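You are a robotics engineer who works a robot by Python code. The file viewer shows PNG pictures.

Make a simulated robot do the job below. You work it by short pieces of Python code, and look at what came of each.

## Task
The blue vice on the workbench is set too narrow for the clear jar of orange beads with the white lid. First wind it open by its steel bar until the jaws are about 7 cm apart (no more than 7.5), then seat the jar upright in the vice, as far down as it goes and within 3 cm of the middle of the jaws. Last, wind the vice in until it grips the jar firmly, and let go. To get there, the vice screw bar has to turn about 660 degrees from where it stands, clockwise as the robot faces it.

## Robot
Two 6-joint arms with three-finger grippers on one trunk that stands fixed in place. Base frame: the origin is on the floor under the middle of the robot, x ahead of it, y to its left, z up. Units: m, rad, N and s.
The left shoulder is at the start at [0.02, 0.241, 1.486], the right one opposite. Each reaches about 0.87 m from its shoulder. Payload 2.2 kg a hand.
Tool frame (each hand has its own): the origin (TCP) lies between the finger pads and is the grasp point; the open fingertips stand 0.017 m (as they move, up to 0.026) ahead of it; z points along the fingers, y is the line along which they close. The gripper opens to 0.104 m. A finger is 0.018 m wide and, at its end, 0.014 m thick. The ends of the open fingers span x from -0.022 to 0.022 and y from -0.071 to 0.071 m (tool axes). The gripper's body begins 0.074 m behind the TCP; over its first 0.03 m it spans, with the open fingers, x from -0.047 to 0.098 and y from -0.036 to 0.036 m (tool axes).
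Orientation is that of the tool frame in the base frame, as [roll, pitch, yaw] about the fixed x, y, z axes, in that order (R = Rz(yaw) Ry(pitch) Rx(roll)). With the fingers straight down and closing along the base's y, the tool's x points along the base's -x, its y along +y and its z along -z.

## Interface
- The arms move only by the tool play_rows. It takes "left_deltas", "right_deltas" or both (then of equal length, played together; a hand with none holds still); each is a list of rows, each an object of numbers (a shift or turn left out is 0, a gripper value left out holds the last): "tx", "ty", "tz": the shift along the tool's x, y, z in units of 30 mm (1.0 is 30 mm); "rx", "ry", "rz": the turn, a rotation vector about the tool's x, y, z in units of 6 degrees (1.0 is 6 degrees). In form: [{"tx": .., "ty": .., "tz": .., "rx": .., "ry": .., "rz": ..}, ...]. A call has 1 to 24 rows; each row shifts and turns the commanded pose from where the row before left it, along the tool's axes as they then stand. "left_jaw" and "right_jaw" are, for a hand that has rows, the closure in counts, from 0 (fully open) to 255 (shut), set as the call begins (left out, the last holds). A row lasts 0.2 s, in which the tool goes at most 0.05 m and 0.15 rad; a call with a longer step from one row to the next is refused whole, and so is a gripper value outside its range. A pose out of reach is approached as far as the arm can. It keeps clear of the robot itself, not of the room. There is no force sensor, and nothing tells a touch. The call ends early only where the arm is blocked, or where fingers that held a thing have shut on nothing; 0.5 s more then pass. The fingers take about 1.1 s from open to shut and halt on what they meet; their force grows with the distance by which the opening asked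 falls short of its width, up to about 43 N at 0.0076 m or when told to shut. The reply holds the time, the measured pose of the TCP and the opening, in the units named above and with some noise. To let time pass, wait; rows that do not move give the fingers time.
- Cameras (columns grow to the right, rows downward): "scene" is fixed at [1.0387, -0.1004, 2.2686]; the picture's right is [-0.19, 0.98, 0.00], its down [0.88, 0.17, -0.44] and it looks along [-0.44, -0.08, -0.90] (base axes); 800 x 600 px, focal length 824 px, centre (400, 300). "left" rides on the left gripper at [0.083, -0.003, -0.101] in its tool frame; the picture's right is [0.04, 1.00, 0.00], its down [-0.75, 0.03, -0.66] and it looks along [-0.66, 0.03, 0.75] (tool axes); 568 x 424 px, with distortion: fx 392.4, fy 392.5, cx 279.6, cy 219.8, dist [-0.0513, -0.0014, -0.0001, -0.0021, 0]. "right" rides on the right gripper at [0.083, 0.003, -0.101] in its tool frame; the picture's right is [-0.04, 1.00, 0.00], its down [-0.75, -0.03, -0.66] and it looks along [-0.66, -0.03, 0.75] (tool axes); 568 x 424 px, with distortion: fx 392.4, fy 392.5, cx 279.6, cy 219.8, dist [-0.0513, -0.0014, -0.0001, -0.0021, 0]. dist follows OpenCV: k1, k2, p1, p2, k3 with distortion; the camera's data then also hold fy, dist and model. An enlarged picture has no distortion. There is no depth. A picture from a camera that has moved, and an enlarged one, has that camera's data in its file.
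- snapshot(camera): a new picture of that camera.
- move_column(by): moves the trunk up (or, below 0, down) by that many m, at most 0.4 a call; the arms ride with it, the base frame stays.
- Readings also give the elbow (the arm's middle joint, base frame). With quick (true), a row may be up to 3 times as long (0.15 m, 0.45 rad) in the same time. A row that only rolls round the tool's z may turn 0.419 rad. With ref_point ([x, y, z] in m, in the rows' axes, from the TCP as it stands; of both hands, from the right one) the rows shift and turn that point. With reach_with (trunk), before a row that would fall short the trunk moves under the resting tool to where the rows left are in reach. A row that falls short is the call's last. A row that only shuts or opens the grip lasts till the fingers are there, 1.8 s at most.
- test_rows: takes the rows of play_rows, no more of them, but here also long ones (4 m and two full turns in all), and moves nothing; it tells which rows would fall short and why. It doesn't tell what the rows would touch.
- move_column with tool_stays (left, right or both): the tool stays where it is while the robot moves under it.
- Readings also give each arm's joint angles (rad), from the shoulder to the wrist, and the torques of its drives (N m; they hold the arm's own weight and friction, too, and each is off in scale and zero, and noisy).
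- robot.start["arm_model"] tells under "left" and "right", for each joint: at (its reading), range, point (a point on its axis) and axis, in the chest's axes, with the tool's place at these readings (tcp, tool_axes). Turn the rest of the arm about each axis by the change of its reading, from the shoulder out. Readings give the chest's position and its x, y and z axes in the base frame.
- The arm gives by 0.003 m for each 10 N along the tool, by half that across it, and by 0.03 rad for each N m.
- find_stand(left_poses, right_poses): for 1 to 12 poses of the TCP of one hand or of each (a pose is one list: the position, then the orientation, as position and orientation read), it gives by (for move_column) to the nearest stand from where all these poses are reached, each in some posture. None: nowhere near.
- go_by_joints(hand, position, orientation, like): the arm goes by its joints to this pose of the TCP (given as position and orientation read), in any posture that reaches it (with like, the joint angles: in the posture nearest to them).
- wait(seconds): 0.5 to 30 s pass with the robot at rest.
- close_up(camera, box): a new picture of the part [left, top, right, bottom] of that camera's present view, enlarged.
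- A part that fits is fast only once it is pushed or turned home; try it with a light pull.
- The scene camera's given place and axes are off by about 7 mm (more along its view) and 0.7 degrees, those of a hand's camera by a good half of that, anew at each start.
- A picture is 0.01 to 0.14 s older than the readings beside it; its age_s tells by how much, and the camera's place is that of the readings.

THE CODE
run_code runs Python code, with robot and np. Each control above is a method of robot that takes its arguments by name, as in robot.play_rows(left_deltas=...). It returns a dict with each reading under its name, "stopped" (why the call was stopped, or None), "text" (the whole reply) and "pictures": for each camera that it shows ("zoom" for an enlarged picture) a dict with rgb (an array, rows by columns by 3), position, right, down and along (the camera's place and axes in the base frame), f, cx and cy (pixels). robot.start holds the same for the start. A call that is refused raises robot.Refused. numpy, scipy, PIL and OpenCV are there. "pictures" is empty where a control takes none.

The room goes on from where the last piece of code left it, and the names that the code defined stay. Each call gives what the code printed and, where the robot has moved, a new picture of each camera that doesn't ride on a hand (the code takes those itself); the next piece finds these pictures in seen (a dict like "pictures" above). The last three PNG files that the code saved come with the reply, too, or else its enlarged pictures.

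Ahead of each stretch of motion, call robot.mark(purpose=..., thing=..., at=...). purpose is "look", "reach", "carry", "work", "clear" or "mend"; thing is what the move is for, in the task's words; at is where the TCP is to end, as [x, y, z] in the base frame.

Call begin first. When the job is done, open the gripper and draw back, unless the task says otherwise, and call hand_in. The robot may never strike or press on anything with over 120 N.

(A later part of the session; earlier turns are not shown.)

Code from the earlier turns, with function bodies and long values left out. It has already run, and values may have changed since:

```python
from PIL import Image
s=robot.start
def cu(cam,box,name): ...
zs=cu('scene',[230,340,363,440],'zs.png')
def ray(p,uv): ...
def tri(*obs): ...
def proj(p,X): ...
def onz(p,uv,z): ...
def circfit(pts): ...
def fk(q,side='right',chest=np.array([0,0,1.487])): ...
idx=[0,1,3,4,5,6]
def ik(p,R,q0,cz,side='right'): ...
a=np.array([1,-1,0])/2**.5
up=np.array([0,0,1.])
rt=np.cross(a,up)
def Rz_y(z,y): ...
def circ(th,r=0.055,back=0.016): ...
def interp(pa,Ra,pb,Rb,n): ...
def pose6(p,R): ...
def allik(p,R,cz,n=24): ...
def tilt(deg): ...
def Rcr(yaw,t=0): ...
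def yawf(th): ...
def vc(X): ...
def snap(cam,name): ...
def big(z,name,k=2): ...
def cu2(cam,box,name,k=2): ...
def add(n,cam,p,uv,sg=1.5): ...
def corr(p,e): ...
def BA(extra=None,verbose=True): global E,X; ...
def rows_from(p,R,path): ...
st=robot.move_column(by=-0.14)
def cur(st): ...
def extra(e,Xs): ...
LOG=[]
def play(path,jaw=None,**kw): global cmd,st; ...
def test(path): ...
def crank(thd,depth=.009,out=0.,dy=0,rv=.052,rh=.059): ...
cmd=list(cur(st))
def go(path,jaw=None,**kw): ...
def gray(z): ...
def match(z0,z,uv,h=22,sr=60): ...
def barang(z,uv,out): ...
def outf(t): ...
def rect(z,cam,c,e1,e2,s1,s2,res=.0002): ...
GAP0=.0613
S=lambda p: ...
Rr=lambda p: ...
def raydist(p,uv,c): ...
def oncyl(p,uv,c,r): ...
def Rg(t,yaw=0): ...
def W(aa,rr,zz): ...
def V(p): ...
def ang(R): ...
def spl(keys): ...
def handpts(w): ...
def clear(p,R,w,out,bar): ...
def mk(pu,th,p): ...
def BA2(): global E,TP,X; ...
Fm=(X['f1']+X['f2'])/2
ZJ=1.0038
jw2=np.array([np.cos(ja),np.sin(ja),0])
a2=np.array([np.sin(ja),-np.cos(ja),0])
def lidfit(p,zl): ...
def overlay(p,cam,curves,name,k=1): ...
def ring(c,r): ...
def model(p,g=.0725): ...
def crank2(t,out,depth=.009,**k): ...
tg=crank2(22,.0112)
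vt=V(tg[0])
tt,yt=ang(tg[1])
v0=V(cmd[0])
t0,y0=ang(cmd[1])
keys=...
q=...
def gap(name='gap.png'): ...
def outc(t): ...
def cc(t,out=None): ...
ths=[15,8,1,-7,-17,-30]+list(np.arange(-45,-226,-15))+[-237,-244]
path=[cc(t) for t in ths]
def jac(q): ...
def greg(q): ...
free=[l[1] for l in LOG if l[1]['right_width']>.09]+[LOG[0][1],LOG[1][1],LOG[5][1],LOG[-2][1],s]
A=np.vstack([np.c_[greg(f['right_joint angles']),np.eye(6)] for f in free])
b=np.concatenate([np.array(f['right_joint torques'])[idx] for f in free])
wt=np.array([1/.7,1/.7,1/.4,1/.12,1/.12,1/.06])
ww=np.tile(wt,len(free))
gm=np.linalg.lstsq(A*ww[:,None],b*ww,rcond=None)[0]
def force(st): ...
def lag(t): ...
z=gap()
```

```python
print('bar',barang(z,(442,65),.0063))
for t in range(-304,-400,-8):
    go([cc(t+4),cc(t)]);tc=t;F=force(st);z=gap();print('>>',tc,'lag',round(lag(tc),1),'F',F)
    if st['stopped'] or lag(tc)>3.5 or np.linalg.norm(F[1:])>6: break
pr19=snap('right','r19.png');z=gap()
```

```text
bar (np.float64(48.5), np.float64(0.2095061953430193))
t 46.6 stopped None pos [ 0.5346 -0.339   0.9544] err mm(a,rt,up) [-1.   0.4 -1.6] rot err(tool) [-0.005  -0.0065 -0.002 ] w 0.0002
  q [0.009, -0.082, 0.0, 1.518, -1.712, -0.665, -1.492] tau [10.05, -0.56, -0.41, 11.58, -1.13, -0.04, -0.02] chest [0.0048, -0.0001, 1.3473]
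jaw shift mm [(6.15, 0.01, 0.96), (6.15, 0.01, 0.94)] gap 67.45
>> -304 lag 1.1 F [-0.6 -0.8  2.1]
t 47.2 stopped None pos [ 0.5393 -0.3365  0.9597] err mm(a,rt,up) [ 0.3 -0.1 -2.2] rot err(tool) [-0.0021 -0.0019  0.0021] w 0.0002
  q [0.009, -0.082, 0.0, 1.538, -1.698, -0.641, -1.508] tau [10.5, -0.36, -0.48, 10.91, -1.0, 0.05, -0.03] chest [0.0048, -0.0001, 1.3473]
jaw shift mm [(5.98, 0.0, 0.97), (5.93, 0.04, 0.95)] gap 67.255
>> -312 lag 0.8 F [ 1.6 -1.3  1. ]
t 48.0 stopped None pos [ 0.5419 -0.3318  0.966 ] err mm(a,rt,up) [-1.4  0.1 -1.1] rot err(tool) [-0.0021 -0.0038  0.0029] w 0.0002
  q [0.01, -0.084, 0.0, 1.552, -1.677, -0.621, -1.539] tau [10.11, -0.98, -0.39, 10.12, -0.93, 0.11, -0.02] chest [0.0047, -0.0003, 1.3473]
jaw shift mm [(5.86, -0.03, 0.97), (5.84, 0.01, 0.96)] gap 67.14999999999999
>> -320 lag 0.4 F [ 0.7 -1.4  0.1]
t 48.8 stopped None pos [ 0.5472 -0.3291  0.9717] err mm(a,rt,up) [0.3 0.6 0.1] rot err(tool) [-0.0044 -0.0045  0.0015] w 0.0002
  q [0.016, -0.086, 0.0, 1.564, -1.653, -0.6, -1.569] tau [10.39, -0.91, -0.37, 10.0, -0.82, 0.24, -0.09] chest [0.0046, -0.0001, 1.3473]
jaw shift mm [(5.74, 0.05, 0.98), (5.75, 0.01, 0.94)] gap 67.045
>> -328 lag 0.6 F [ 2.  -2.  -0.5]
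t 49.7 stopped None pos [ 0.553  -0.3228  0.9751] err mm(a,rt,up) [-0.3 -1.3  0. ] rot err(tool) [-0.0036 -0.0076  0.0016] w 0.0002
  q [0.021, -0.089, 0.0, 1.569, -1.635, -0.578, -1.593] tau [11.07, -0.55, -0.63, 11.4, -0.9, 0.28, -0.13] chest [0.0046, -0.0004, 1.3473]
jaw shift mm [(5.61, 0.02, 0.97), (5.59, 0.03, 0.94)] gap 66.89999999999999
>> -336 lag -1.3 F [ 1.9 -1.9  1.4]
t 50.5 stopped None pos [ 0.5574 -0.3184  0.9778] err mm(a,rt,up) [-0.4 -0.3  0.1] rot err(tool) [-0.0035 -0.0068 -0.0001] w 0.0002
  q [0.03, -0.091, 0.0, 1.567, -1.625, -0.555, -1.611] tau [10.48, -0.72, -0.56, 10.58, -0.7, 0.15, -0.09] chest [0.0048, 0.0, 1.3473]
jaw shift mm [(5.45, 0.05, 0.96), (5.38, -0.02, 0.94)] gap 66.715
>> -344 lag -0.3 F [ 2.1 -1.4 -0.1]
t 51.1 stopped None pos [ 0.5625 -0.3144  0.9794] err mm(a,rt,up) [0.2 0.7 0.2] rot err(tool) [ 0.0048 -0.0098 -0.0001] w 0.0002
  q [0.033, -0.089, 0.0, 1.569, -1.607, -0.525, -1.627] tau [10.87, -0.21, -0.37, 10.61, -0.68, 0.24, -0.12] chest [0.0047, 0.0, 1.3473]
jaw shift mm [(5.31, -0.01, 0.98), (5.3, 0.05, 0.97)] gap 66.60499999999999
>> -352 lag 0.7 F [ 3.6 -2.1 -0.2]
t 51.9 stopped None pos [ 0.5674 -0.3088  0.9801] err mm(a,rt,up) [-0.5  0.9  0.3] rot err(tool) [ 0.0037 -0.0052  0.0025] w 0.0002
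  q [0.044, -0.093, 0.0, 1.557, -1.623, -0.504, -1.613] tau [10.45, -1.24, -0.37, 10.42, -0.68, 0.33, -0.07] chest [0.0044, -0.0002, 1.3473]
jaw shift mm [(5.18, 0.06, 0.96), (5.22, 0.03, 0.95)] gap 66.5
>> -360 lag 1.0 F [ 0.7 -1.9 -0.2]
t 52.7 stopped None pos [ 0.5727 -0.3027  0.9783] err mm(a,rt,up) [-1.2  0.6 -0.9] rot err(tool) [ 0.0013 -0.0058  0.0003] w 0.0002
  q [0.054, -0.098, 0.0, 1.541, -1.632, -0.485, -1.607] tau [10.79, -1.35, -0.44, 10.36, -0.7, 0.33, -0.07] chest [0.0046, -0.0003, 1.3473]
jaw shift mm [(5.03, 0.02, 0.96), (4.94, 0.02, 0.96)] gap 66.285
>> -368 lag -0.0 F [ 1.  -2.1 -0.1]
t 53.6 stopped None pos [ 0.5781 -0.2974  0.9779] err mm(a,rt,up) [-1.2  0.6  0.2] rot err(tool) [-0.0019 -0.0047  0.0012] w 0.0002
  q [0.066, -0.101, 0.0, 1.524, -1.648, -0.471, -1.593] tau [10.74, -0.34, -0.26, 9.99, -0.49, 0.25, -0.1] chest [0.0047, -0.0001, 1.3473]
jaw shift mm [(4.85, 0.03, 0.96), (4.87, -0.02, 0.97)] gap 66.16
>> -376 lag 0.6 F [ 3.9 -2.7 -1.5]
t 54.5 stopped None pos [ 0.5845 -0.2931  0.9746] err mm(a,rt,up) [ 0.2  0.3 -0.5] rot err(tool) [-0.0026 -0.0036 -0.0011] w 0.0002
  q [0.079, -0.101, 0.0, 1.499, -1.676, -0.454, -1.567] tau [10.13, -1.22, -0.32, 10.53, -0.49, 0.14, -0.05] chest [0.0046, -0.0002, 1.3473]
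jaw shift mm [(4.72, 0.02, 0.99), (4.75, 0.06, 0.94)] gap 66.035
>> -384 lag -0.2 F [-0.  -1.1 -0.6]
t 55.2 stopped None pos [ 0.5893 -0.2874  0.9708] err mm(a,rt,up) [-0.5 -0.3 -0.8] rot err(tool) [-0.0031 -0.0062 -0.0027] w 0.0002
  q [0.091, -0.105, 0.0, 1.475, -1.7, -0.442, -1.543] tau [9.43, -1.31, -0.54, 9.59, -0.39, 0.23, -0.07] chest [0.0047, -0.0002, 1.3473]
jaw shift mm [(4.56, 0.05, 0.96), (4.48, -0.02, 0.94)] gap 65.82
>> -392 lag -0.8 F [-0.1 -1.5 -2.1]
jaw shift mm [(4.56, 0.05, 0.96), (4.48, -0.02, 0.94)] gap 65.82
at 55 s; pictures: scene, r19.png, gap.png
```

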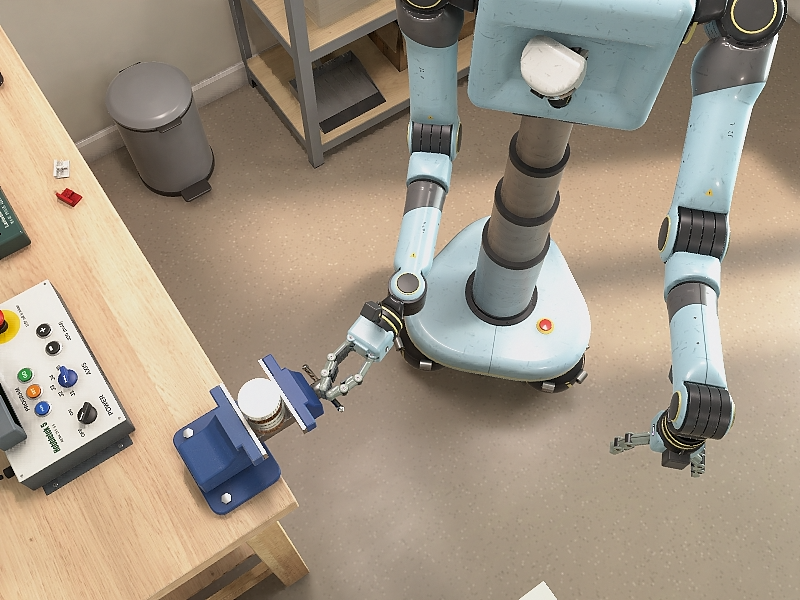

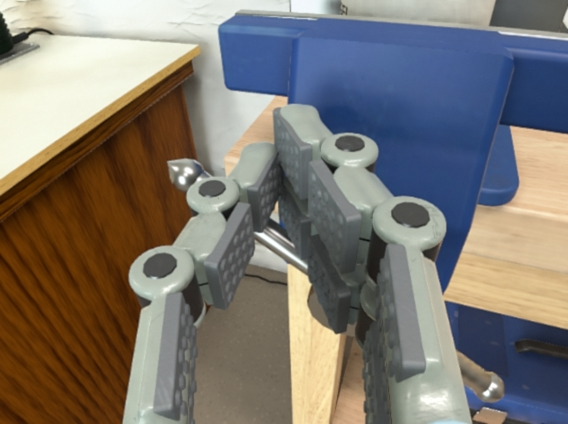

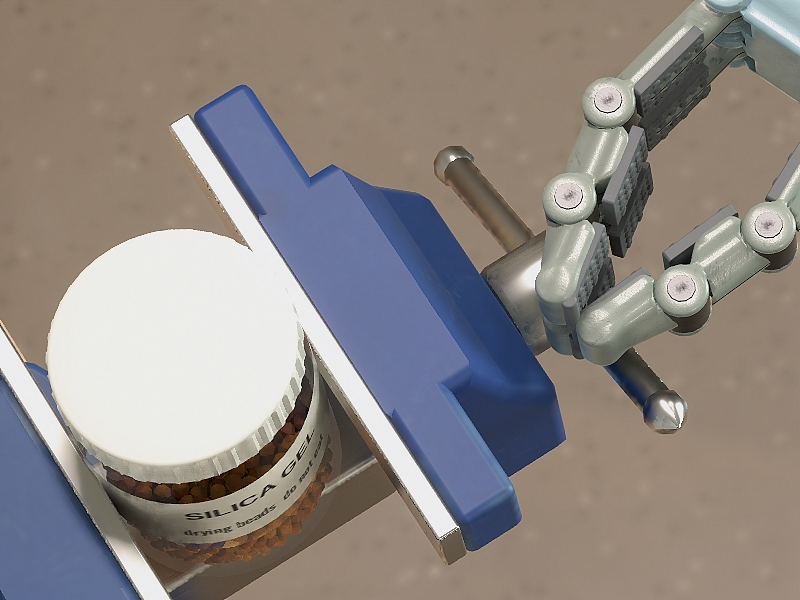

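```python
ZL=1.0385
def lidpos(save=None):
    z=cu('scene',[195,355,328,455],'lidz.png')
    c0=Fm-a2*.034;c0=np.r_[c0[:2],ZL];res=.0001
    im=rect(z,'s',c0,jw2,a2,.045,.045,res);im2=rect(z,'s',np.r_[c0[:2],ZJ],jw2,a2,.075,.045,res)
    if save: Image.fromarray(im).save('lidrect.png');Image.fromarray(im2).save('jawrect.png')
    return z,im,im2
z,im,im2=lidpos(True)
for c0 in(80,1300):
    pf=im2[:,c0:c0+100].astype(float).mean(1);g=np.gradient(pf,axis=0).sum(1);ga=np.abs(g)
    print([(round((i*.0001-.045)*1e3,2),int(g[i])) for i in range(1,len(g)-1) if ga[i]>ga[i-1] and ga[i]>ga[i+1] and ga[i]>25])
```

```text
[(-38.9, 28), (-38.3, 131), (-32.9, -101), (-32.3, -35), (33.0, 93), (33.6, -132), (34.2, 149), (39.7, -116), (40.4, -68), (40.7, 27)]
[(-40.0, 33), (-39.5, 140), (-34.0, -104), (-33.4, -84), (-33.1, 47), (-31.4, 54), (27.1, -76), (32.5, 44), (33.0, 145), (38.7, -114), (39.3, -81), (39.7, 29)]
at 55 s; pictures: lidz.png, lidrect.png, jawrect.png
```

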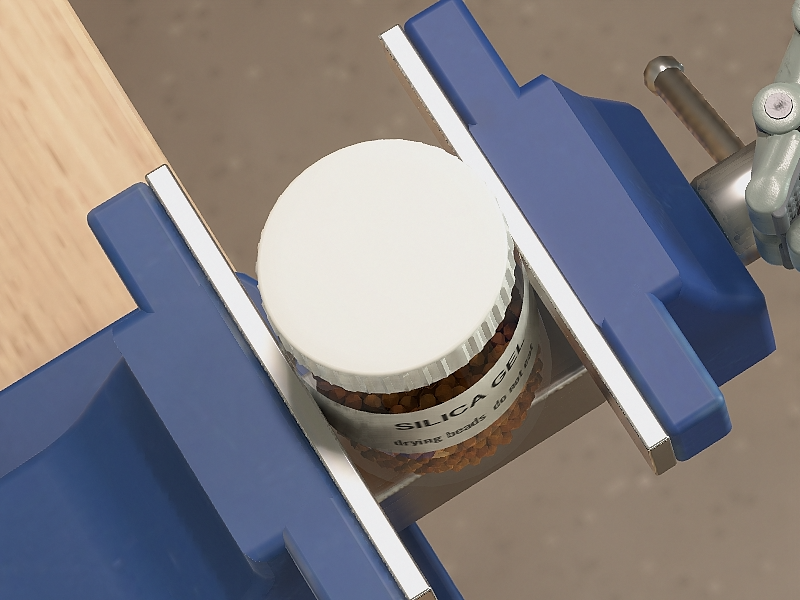

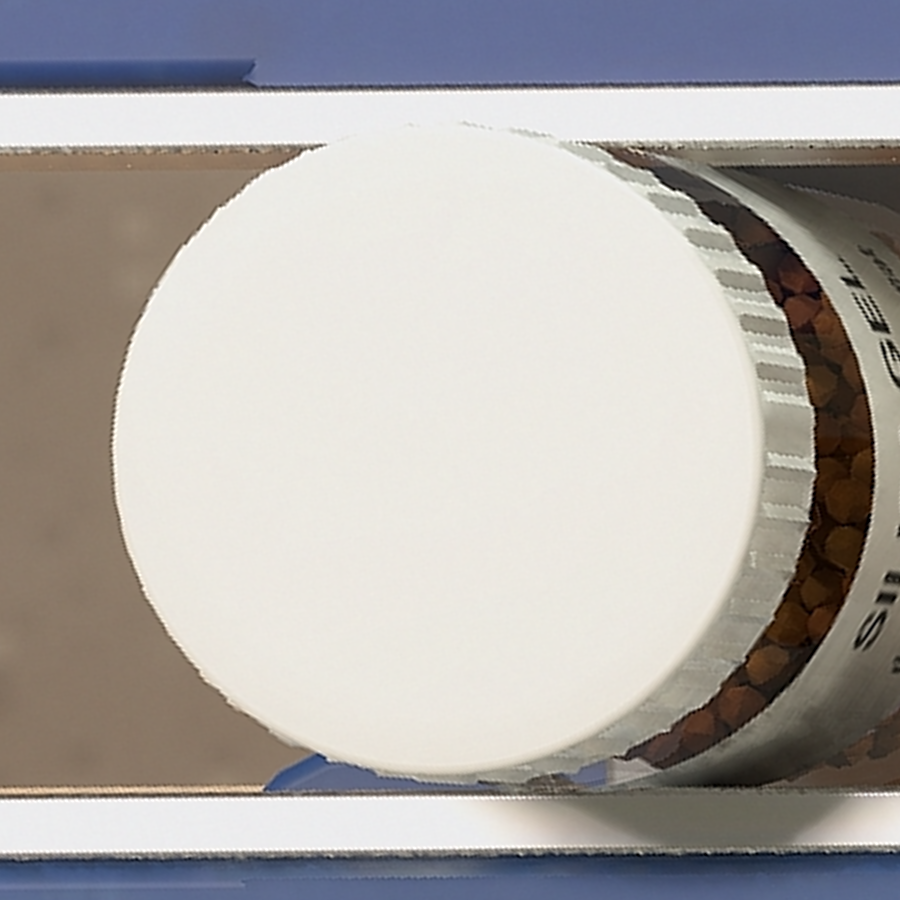

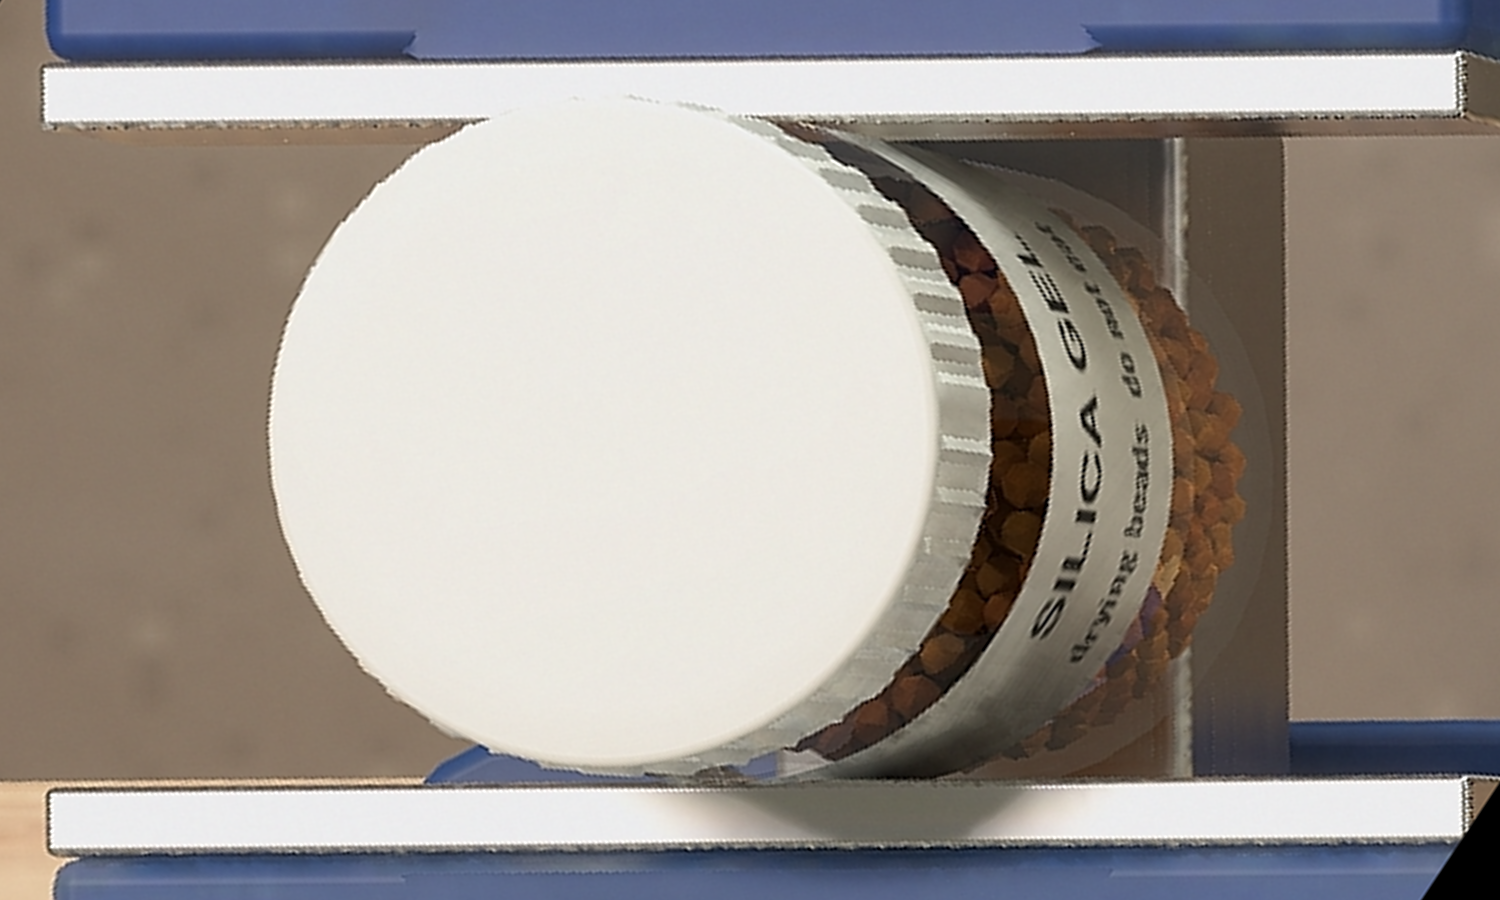

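```python
HIST=[]
def step(t,out):
    global tc,z
    go([cc((tc+t)/2,out),cc(t,out)]);tc=t;F=force(st);z=gap();HIST.append((t,st,z));print('>>',tc,'lag',round(lag(tc),1),'F',F);return F
for t in (-402,-412,-422):
    F=step(t,.0045)
    if st['stopped'] or lag(tc)>3.5 or np.linalg.norm(F[1:])>6: break
pr20=snap('right','r20.png')
```

```text
t 56.2 stopped None pos [ 0.5945 -0.283   0.9668] err mm(a,rt,up) [0.  0.7 0.9] rot err(tool) [ 0.0017 -0.0034 -0.0017] w 0.0002
  q [0.103, -0.106, 0.0, 1.44, -1.754, -0.426, -1.485] tau [10.47, -1.94, -0.29, 9.33, -0.45, 0.09, -0.02] chest [0.0046, -0.0001, 1.3472]
jaw shift mm [(4.3, -0.03, 0.97), (4.31, 0.03, 0.95)] gap 65.60499999999999
>> -402 lag 1.1 F [ 0.9 -1.8 -2.1]
t 57.0 stopped None pos [ 0.5992 -0.2767  0.9588] err mm(a,rt,up) [-1.  -0.4 -0.2] rot err(tool) [-0.0035 -0.0004 -0.0018] w 0.0002
  q [0.119, -0.11, 0.0, 1.398, -1.822, -0.426, -1.417] tau [10.61, -1.97, -0.5, 8.77, -0.37, 0.0, -0.03] chest [0.0043, 0.0, 1.3473]
jaw shift mm [(4.13, 0.04, 0.98), (4.05, 0.03, 0.94)] gap 65.39
>> -412 lag -0.3 F [ 2.1 -2.  -3.1]
t 57.9 stopped None pos [ 0.603  -0.2725  0.953 ] err mm(a,rt,up) [-1.1 -0.6  1.9] rot err(tool) [0.0032 0.0007 0.0047] w 0.0002
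  q [0.131, -0.11, 0.0, 1.36, -1.888, -0.421, -1.34] tau [10.2, -1.38, -0.33, 7.88, -0.33, -0.11, -0.03] chest [0.0044, -0.0001, 1.3473]
jaw shift mm [(3.97, -0.02, 0.95), (3.93, -0.02, 0.96)] gap 65.25
>> -422 lag 1.8 F [ 3.2 -1.9 -4.5]
at 58 s; pictures: scene, gap.png, r20.png
```

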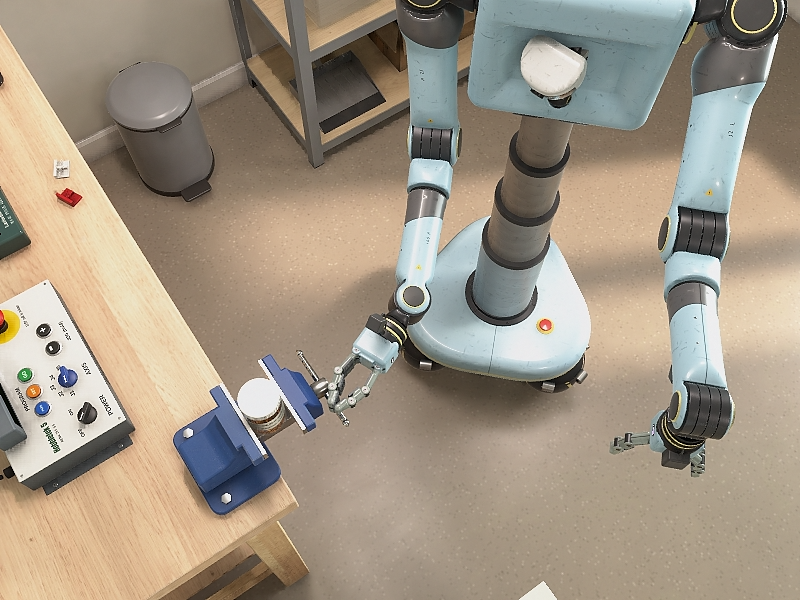

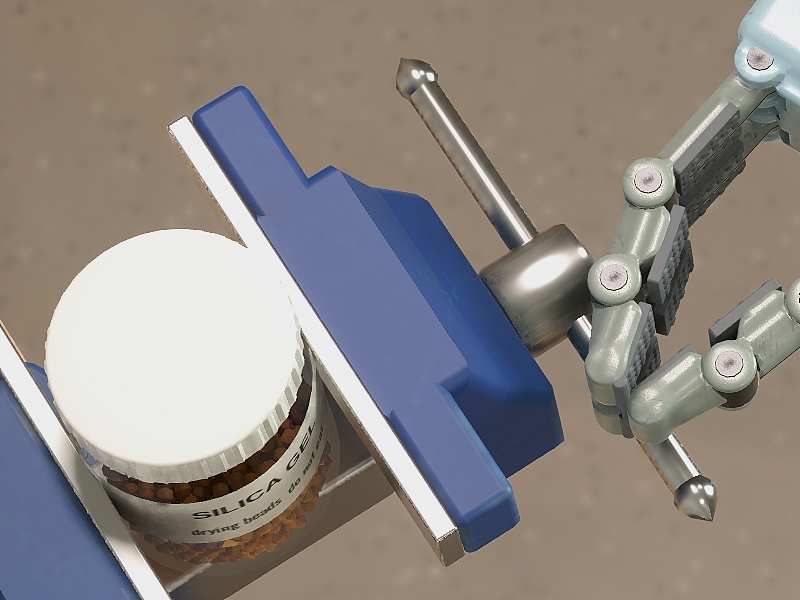

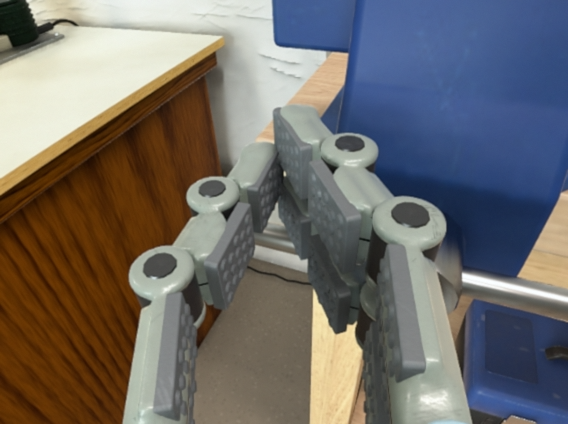

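```python
for t in (-434,-446,-458,-468):
    F=step(t,.004+(t+422)/360*.006)
    if st['stopped'] or lag(tc)>5 or np.linalg.norm(F[1:])>9.5: break
pr21=snap('right','r21.png')
```

```text
t 58.7 stopped None pos [ 0.6047 -0.2704  0.944 ] err mm(a,rt,up) [-1.8  1.2  3.3] rot err(tool) [-0.0038  0.0028 -0.0004] w 0.0002
  q [0.148, -0.113, 0.0, 1.306, -1.967, -0.438, -1.262] tau [8.56, -1.91, -0.57, 5.63, 0.13, 0.33, 0.03] chest [0.0022, 0.0006, 1.3462]
jaw shift mm [(3.77, -0.0, 0.98), (3.78, 0.07, 0.96)] gap 65.075
>> -434 lag 3.1 F [ 4.4 -3.2 -9.1]
at 59 s; pictures: scene, gap.png, r21.png
```

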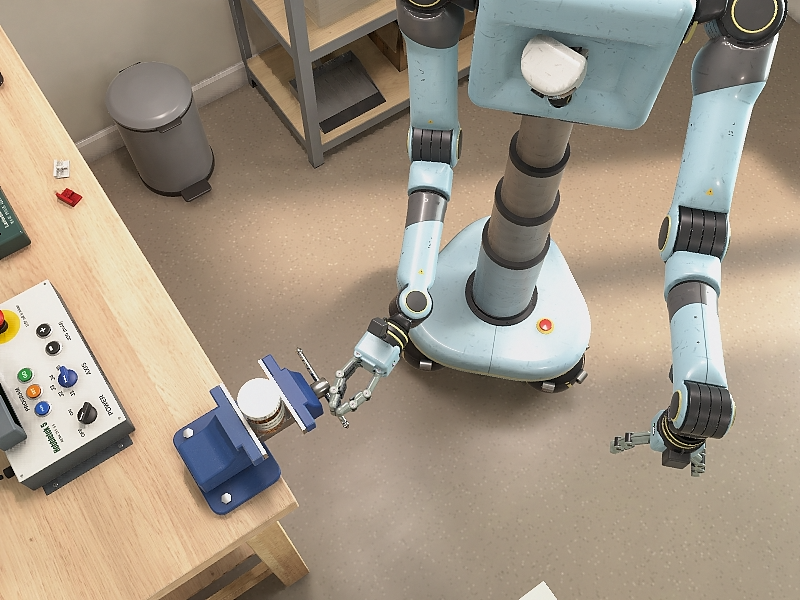

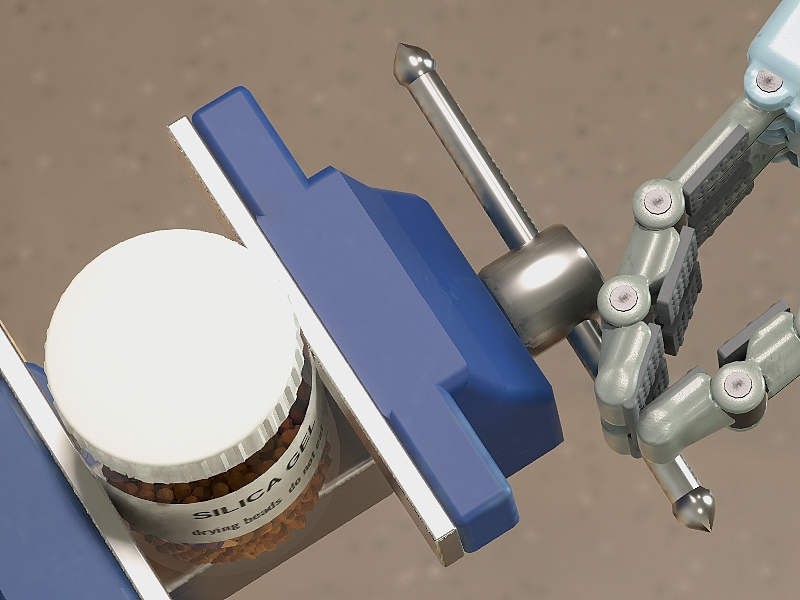

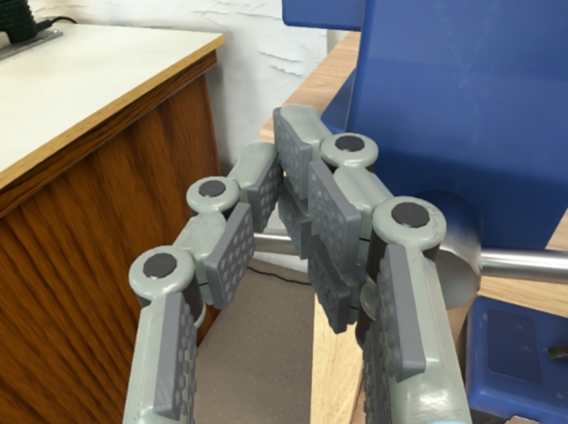

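```python
print('bar before',barang(z,(696,507),.0038))
F=step(-443,.0036)
pr22=snap('right','r22.png')
m,c=match(HIST[-2][2],z,(696,507));print('bar',barang(z,m,.0036),c)
```

```text
bar before (np.float64(261.25), np.float64(1.3845639890243961))
t 59.6 stopped None pos [ 0.607  -0.2695  0.9397] err mm(a,rt,up) [-0.8  0.8  7.4] rot err(tool) [-0.      0.0091 -0.0036] w 0.0002
  q [0.159, -0.113, 0.0, 1.272, -2.018, -0.45, -1.21] tau [6.87, -2.06, -0.24, 2.79, 0.4, 0.38, 0.19] chest [0.0017, 0.0009, 1.3462]
jaw shift mm [(3.64, -0.02, 0.97), (3.7, 0.01, 0.94)] gap 64.97
>> -443 lag 6.7 F [  4.9  -2.3 -13.2]
bar (np.float64(256.25), np.float64(0.8511073326228683)) 0.70401716
at 60 s; pictures: scene, gap.png, r22.png
```

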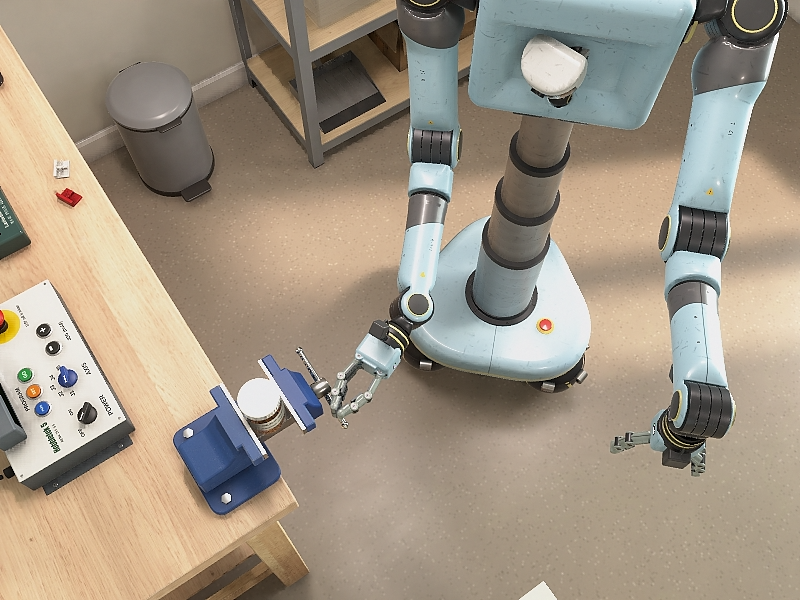

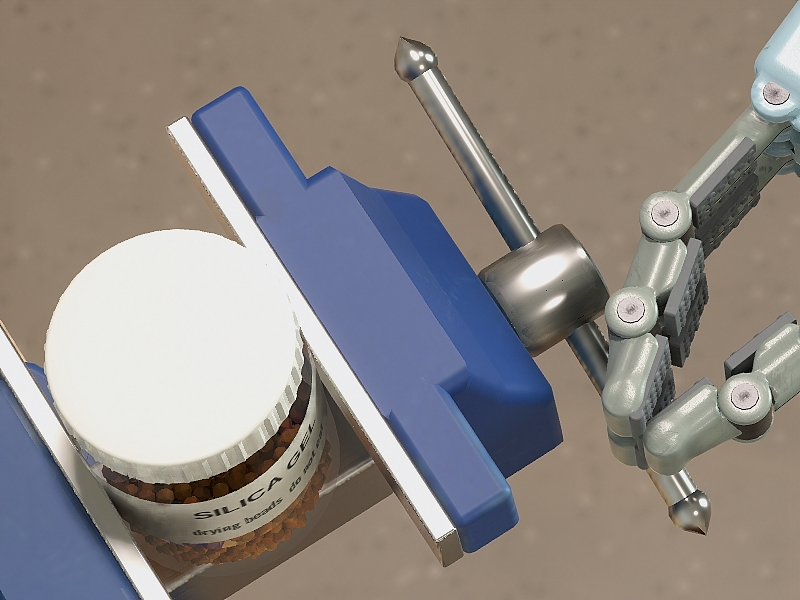

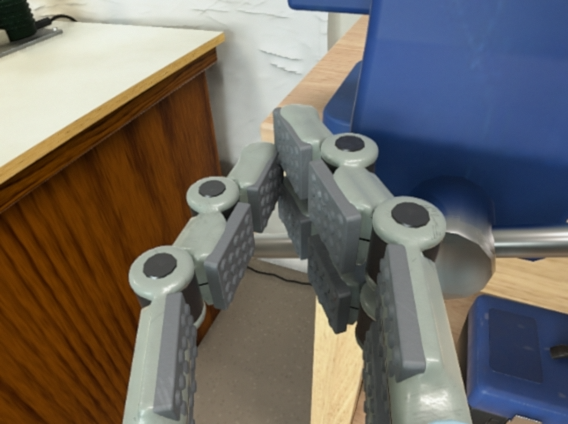

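```python
zt=z
v0=V(cmd[0]);t0,y0=ang(cmd[1]);print(v0,t0,y0)
keys=[[0,*v0,t0,y0],[1,v0[0],v0[1],v0[2]+.006,0,y0],[2,v0[0]-.002,v0[1]+.001,v0[2]+.014,0,y0],[4,v0[0]-.02,v0[1]+.013,v0[2]+.035,3,y0+5],[6,-.07,-.012,.995,8,33],[9,-.115,.06,1.035,14,37],[11,-.13,.085,1.045,16,38]]
pathc=spl(keys);test(pathc);q=np.array(st['right_joint angles'])
for i,(p,R) in enumerate(pathc):
    q,e=ik(p,R,q,1.347);print(V(p),clear(p,R,min(.104,max(0,i-5)*.025),.0036,256),q[idx].round(2))
mk('clear','steel bar of the vice',pathc[-1][0]);go(pathc[:6])
z=gap();print(match(zt,z,(415,60)))
```

```text
[-0.0177 -0.0484  0.9323] -0.0 23.017588723284778
every row is in reach
[-0.0177 -0.0484  0.9383] [-0.003  0.009  0.121] [ 0.16 -0.11  1.26 -2.   -0.45 -1.22]
[-0.0197 -0.0474  0.9463] [0.001 0.01  0.125] [ 0.15 -0.12  1.3  -1.95 -0.44 -1.28]
[-0.0266 -0.043   0.9561] [0.011 0.014 0.135] [ 0.1  -0.11  1.4  -1.8  -0.38 -1.43]
[-0.0377 -0.0354  0.9673] [0.021 0.025 0.15 ] [ 0.05 -0.1   1.53 -1.49 -0.31 -1.75]
[-0.0529 -0.0256  0.9808] [0.038 0.042 0.169] [-0.02 -0.1   1.67 -1.05 -0.3  -2.19]
[-0.07  -0.012  0.995] [0.057 0.06  0.191] [-0.08 -0.09  1.81 -0.67 -0.35 -2.57]
[-0.0864  0.0099  1.0098] [0.068 0.073 0.207] [-0.15 -0.07  1.96 -0.44 -0.44 -2.77]
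[-0.1024  0.0376  1.0245] [0.078 0.09  0.222] [-0.23 -0.02  2.1  -0.31 -0.53 -2.86]
[-0.115  0.06   1.035] [0.089 0.109 0.232] [-0.29  0.03  2.2  -0.25 -0.6  -2.87]
[-0.1238  0.0746  1.0413] [0.1   0.122 0.236] [-0.33  0.07  2.27 -0.22 -0.65 -2.85]
[-0.13   0.085  1.045] [0.11  0.132 0.242] [-0.36  0.11  2.31 -0.21 -0.68 -2.83]
t 61.4 stopped None pos [ 0.5454 -0.2557  0.994 ] err mm(a,rt,up) [-1.7 -1.5 -1. ] rot err(tool) [-0.0015 -0.0061 -0.0034] w 0.0002
  q [-0.08, -0.099, 0.0, 1.829, -0.658, -0.361, -2.588] tau [8.42, -0.15, -0.49, 10.47, -0.33, 1.06, -0.05] chest [0.0045, -0.0003, 1.3472]
jaw shift mm [(3.63, -0.02, 0.97), (3.68, 0.0, 0.93)] gap 64.955
(array([415.3761,  59.7722]), np.float32(0.948501))
at 61 s; pictures: scene, gap.png
```

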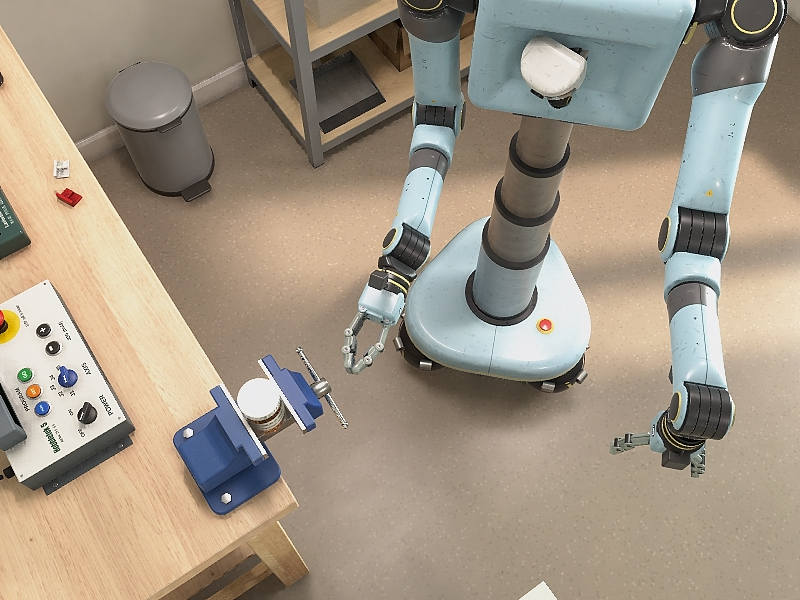

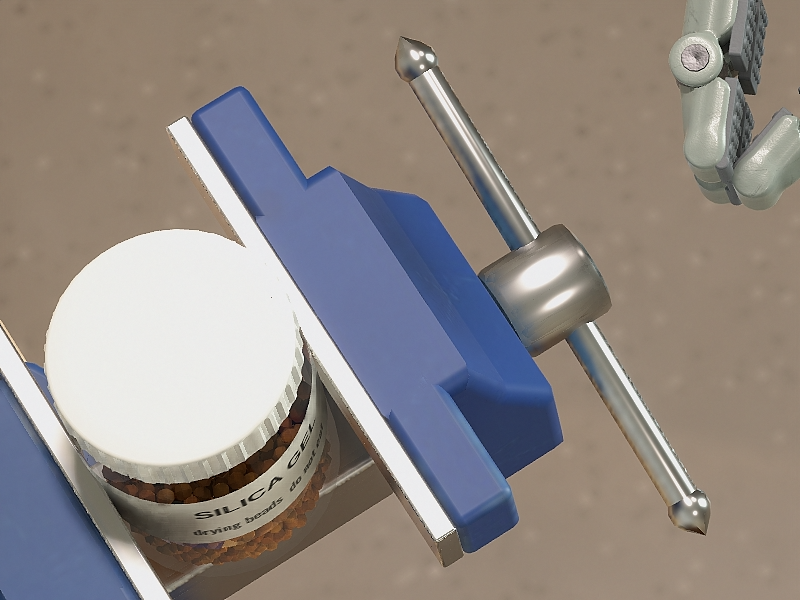

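```python
go(pathc[6:],0)
z=gap();print(match(zt,z,(415,60)))
prf=snap('right','rf.png')
zf=cu('scene',[195,355,328,455],'zf.png')
print('lid centre',V(np.r_[circfit([onz(S(zf),uv,ZL) for uv in[(257,268),(388,139),(508,245),(372,372),(296,178)]])[0],ZL]))
print('lid height check',proj(Rr(prf),W(.102-.0325,0,ZL)))
```

```text
t 62.9 stopped None pos [ 0.4346 -0.2837  1.0454] err mm(a,rt,up) [ 0.2 -0.1  0.4] rot err(tool) [-0.0025 -0.0055  0.0005] w 0.1036
  q [-0.363, 0.106, 0.0, 2.323, -0.209, -0.688, -2.836] tau [3.92, 1.87, -0.58, 10.48, -0.34, 1.1, -0.17] chest [0.0041, -0.0005, 1.3473]
jaw shift mm [(3.62, -0.02, 0.97), (3.68, 0.0, 0.93)] gap 64.95
(array([415.3951,  59.7649]), np.float32(0.94024444))
lid centre [0.101  0.0017 1.0385]
lid height check [363.0855 -68.9054]
at 63 s; pictures: scene, gap.png, rf.png, zf.png
```

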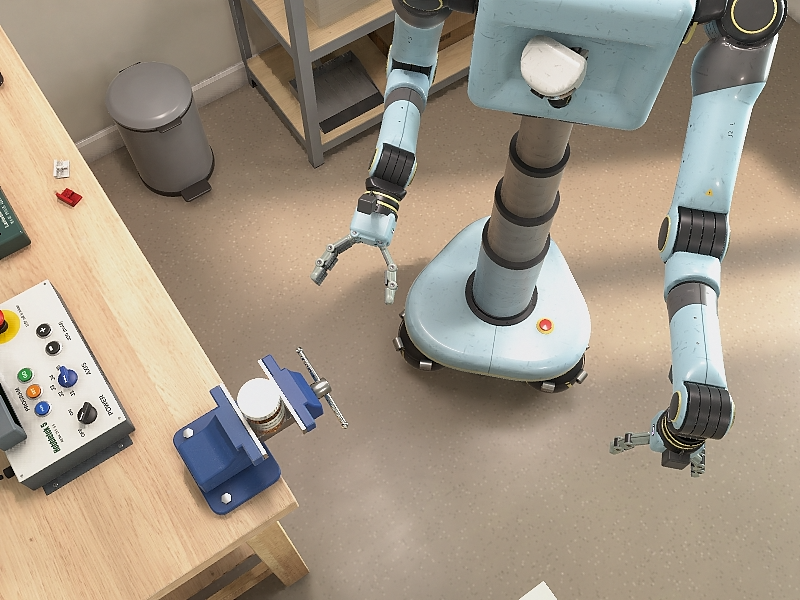

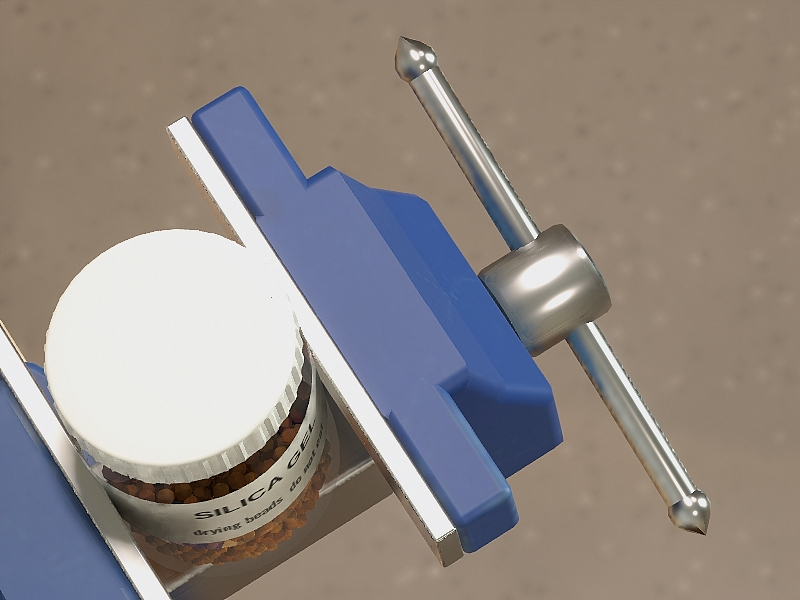

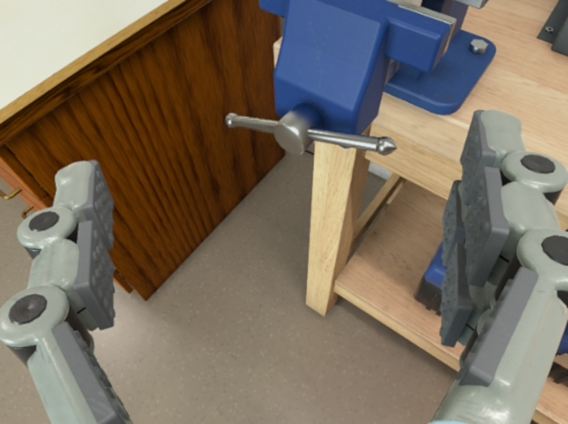

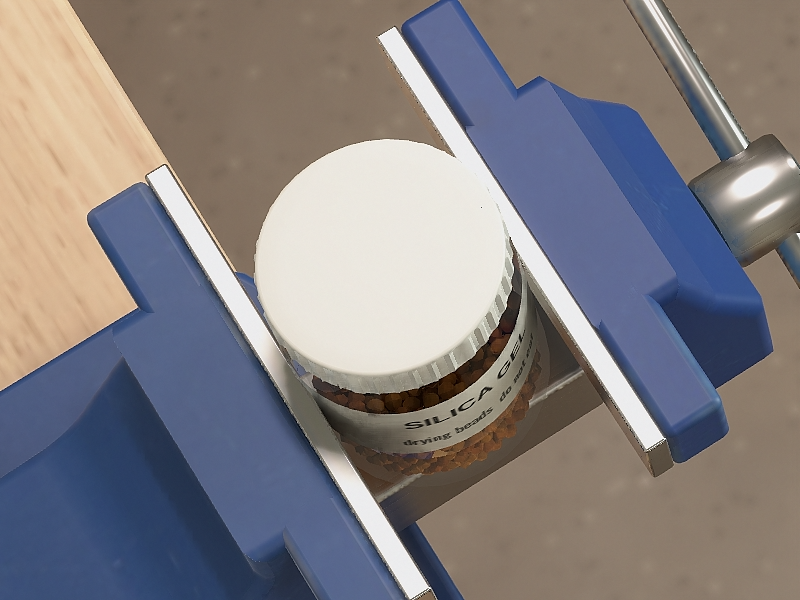

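Request:
hand_in()

```text
Handed in.
```

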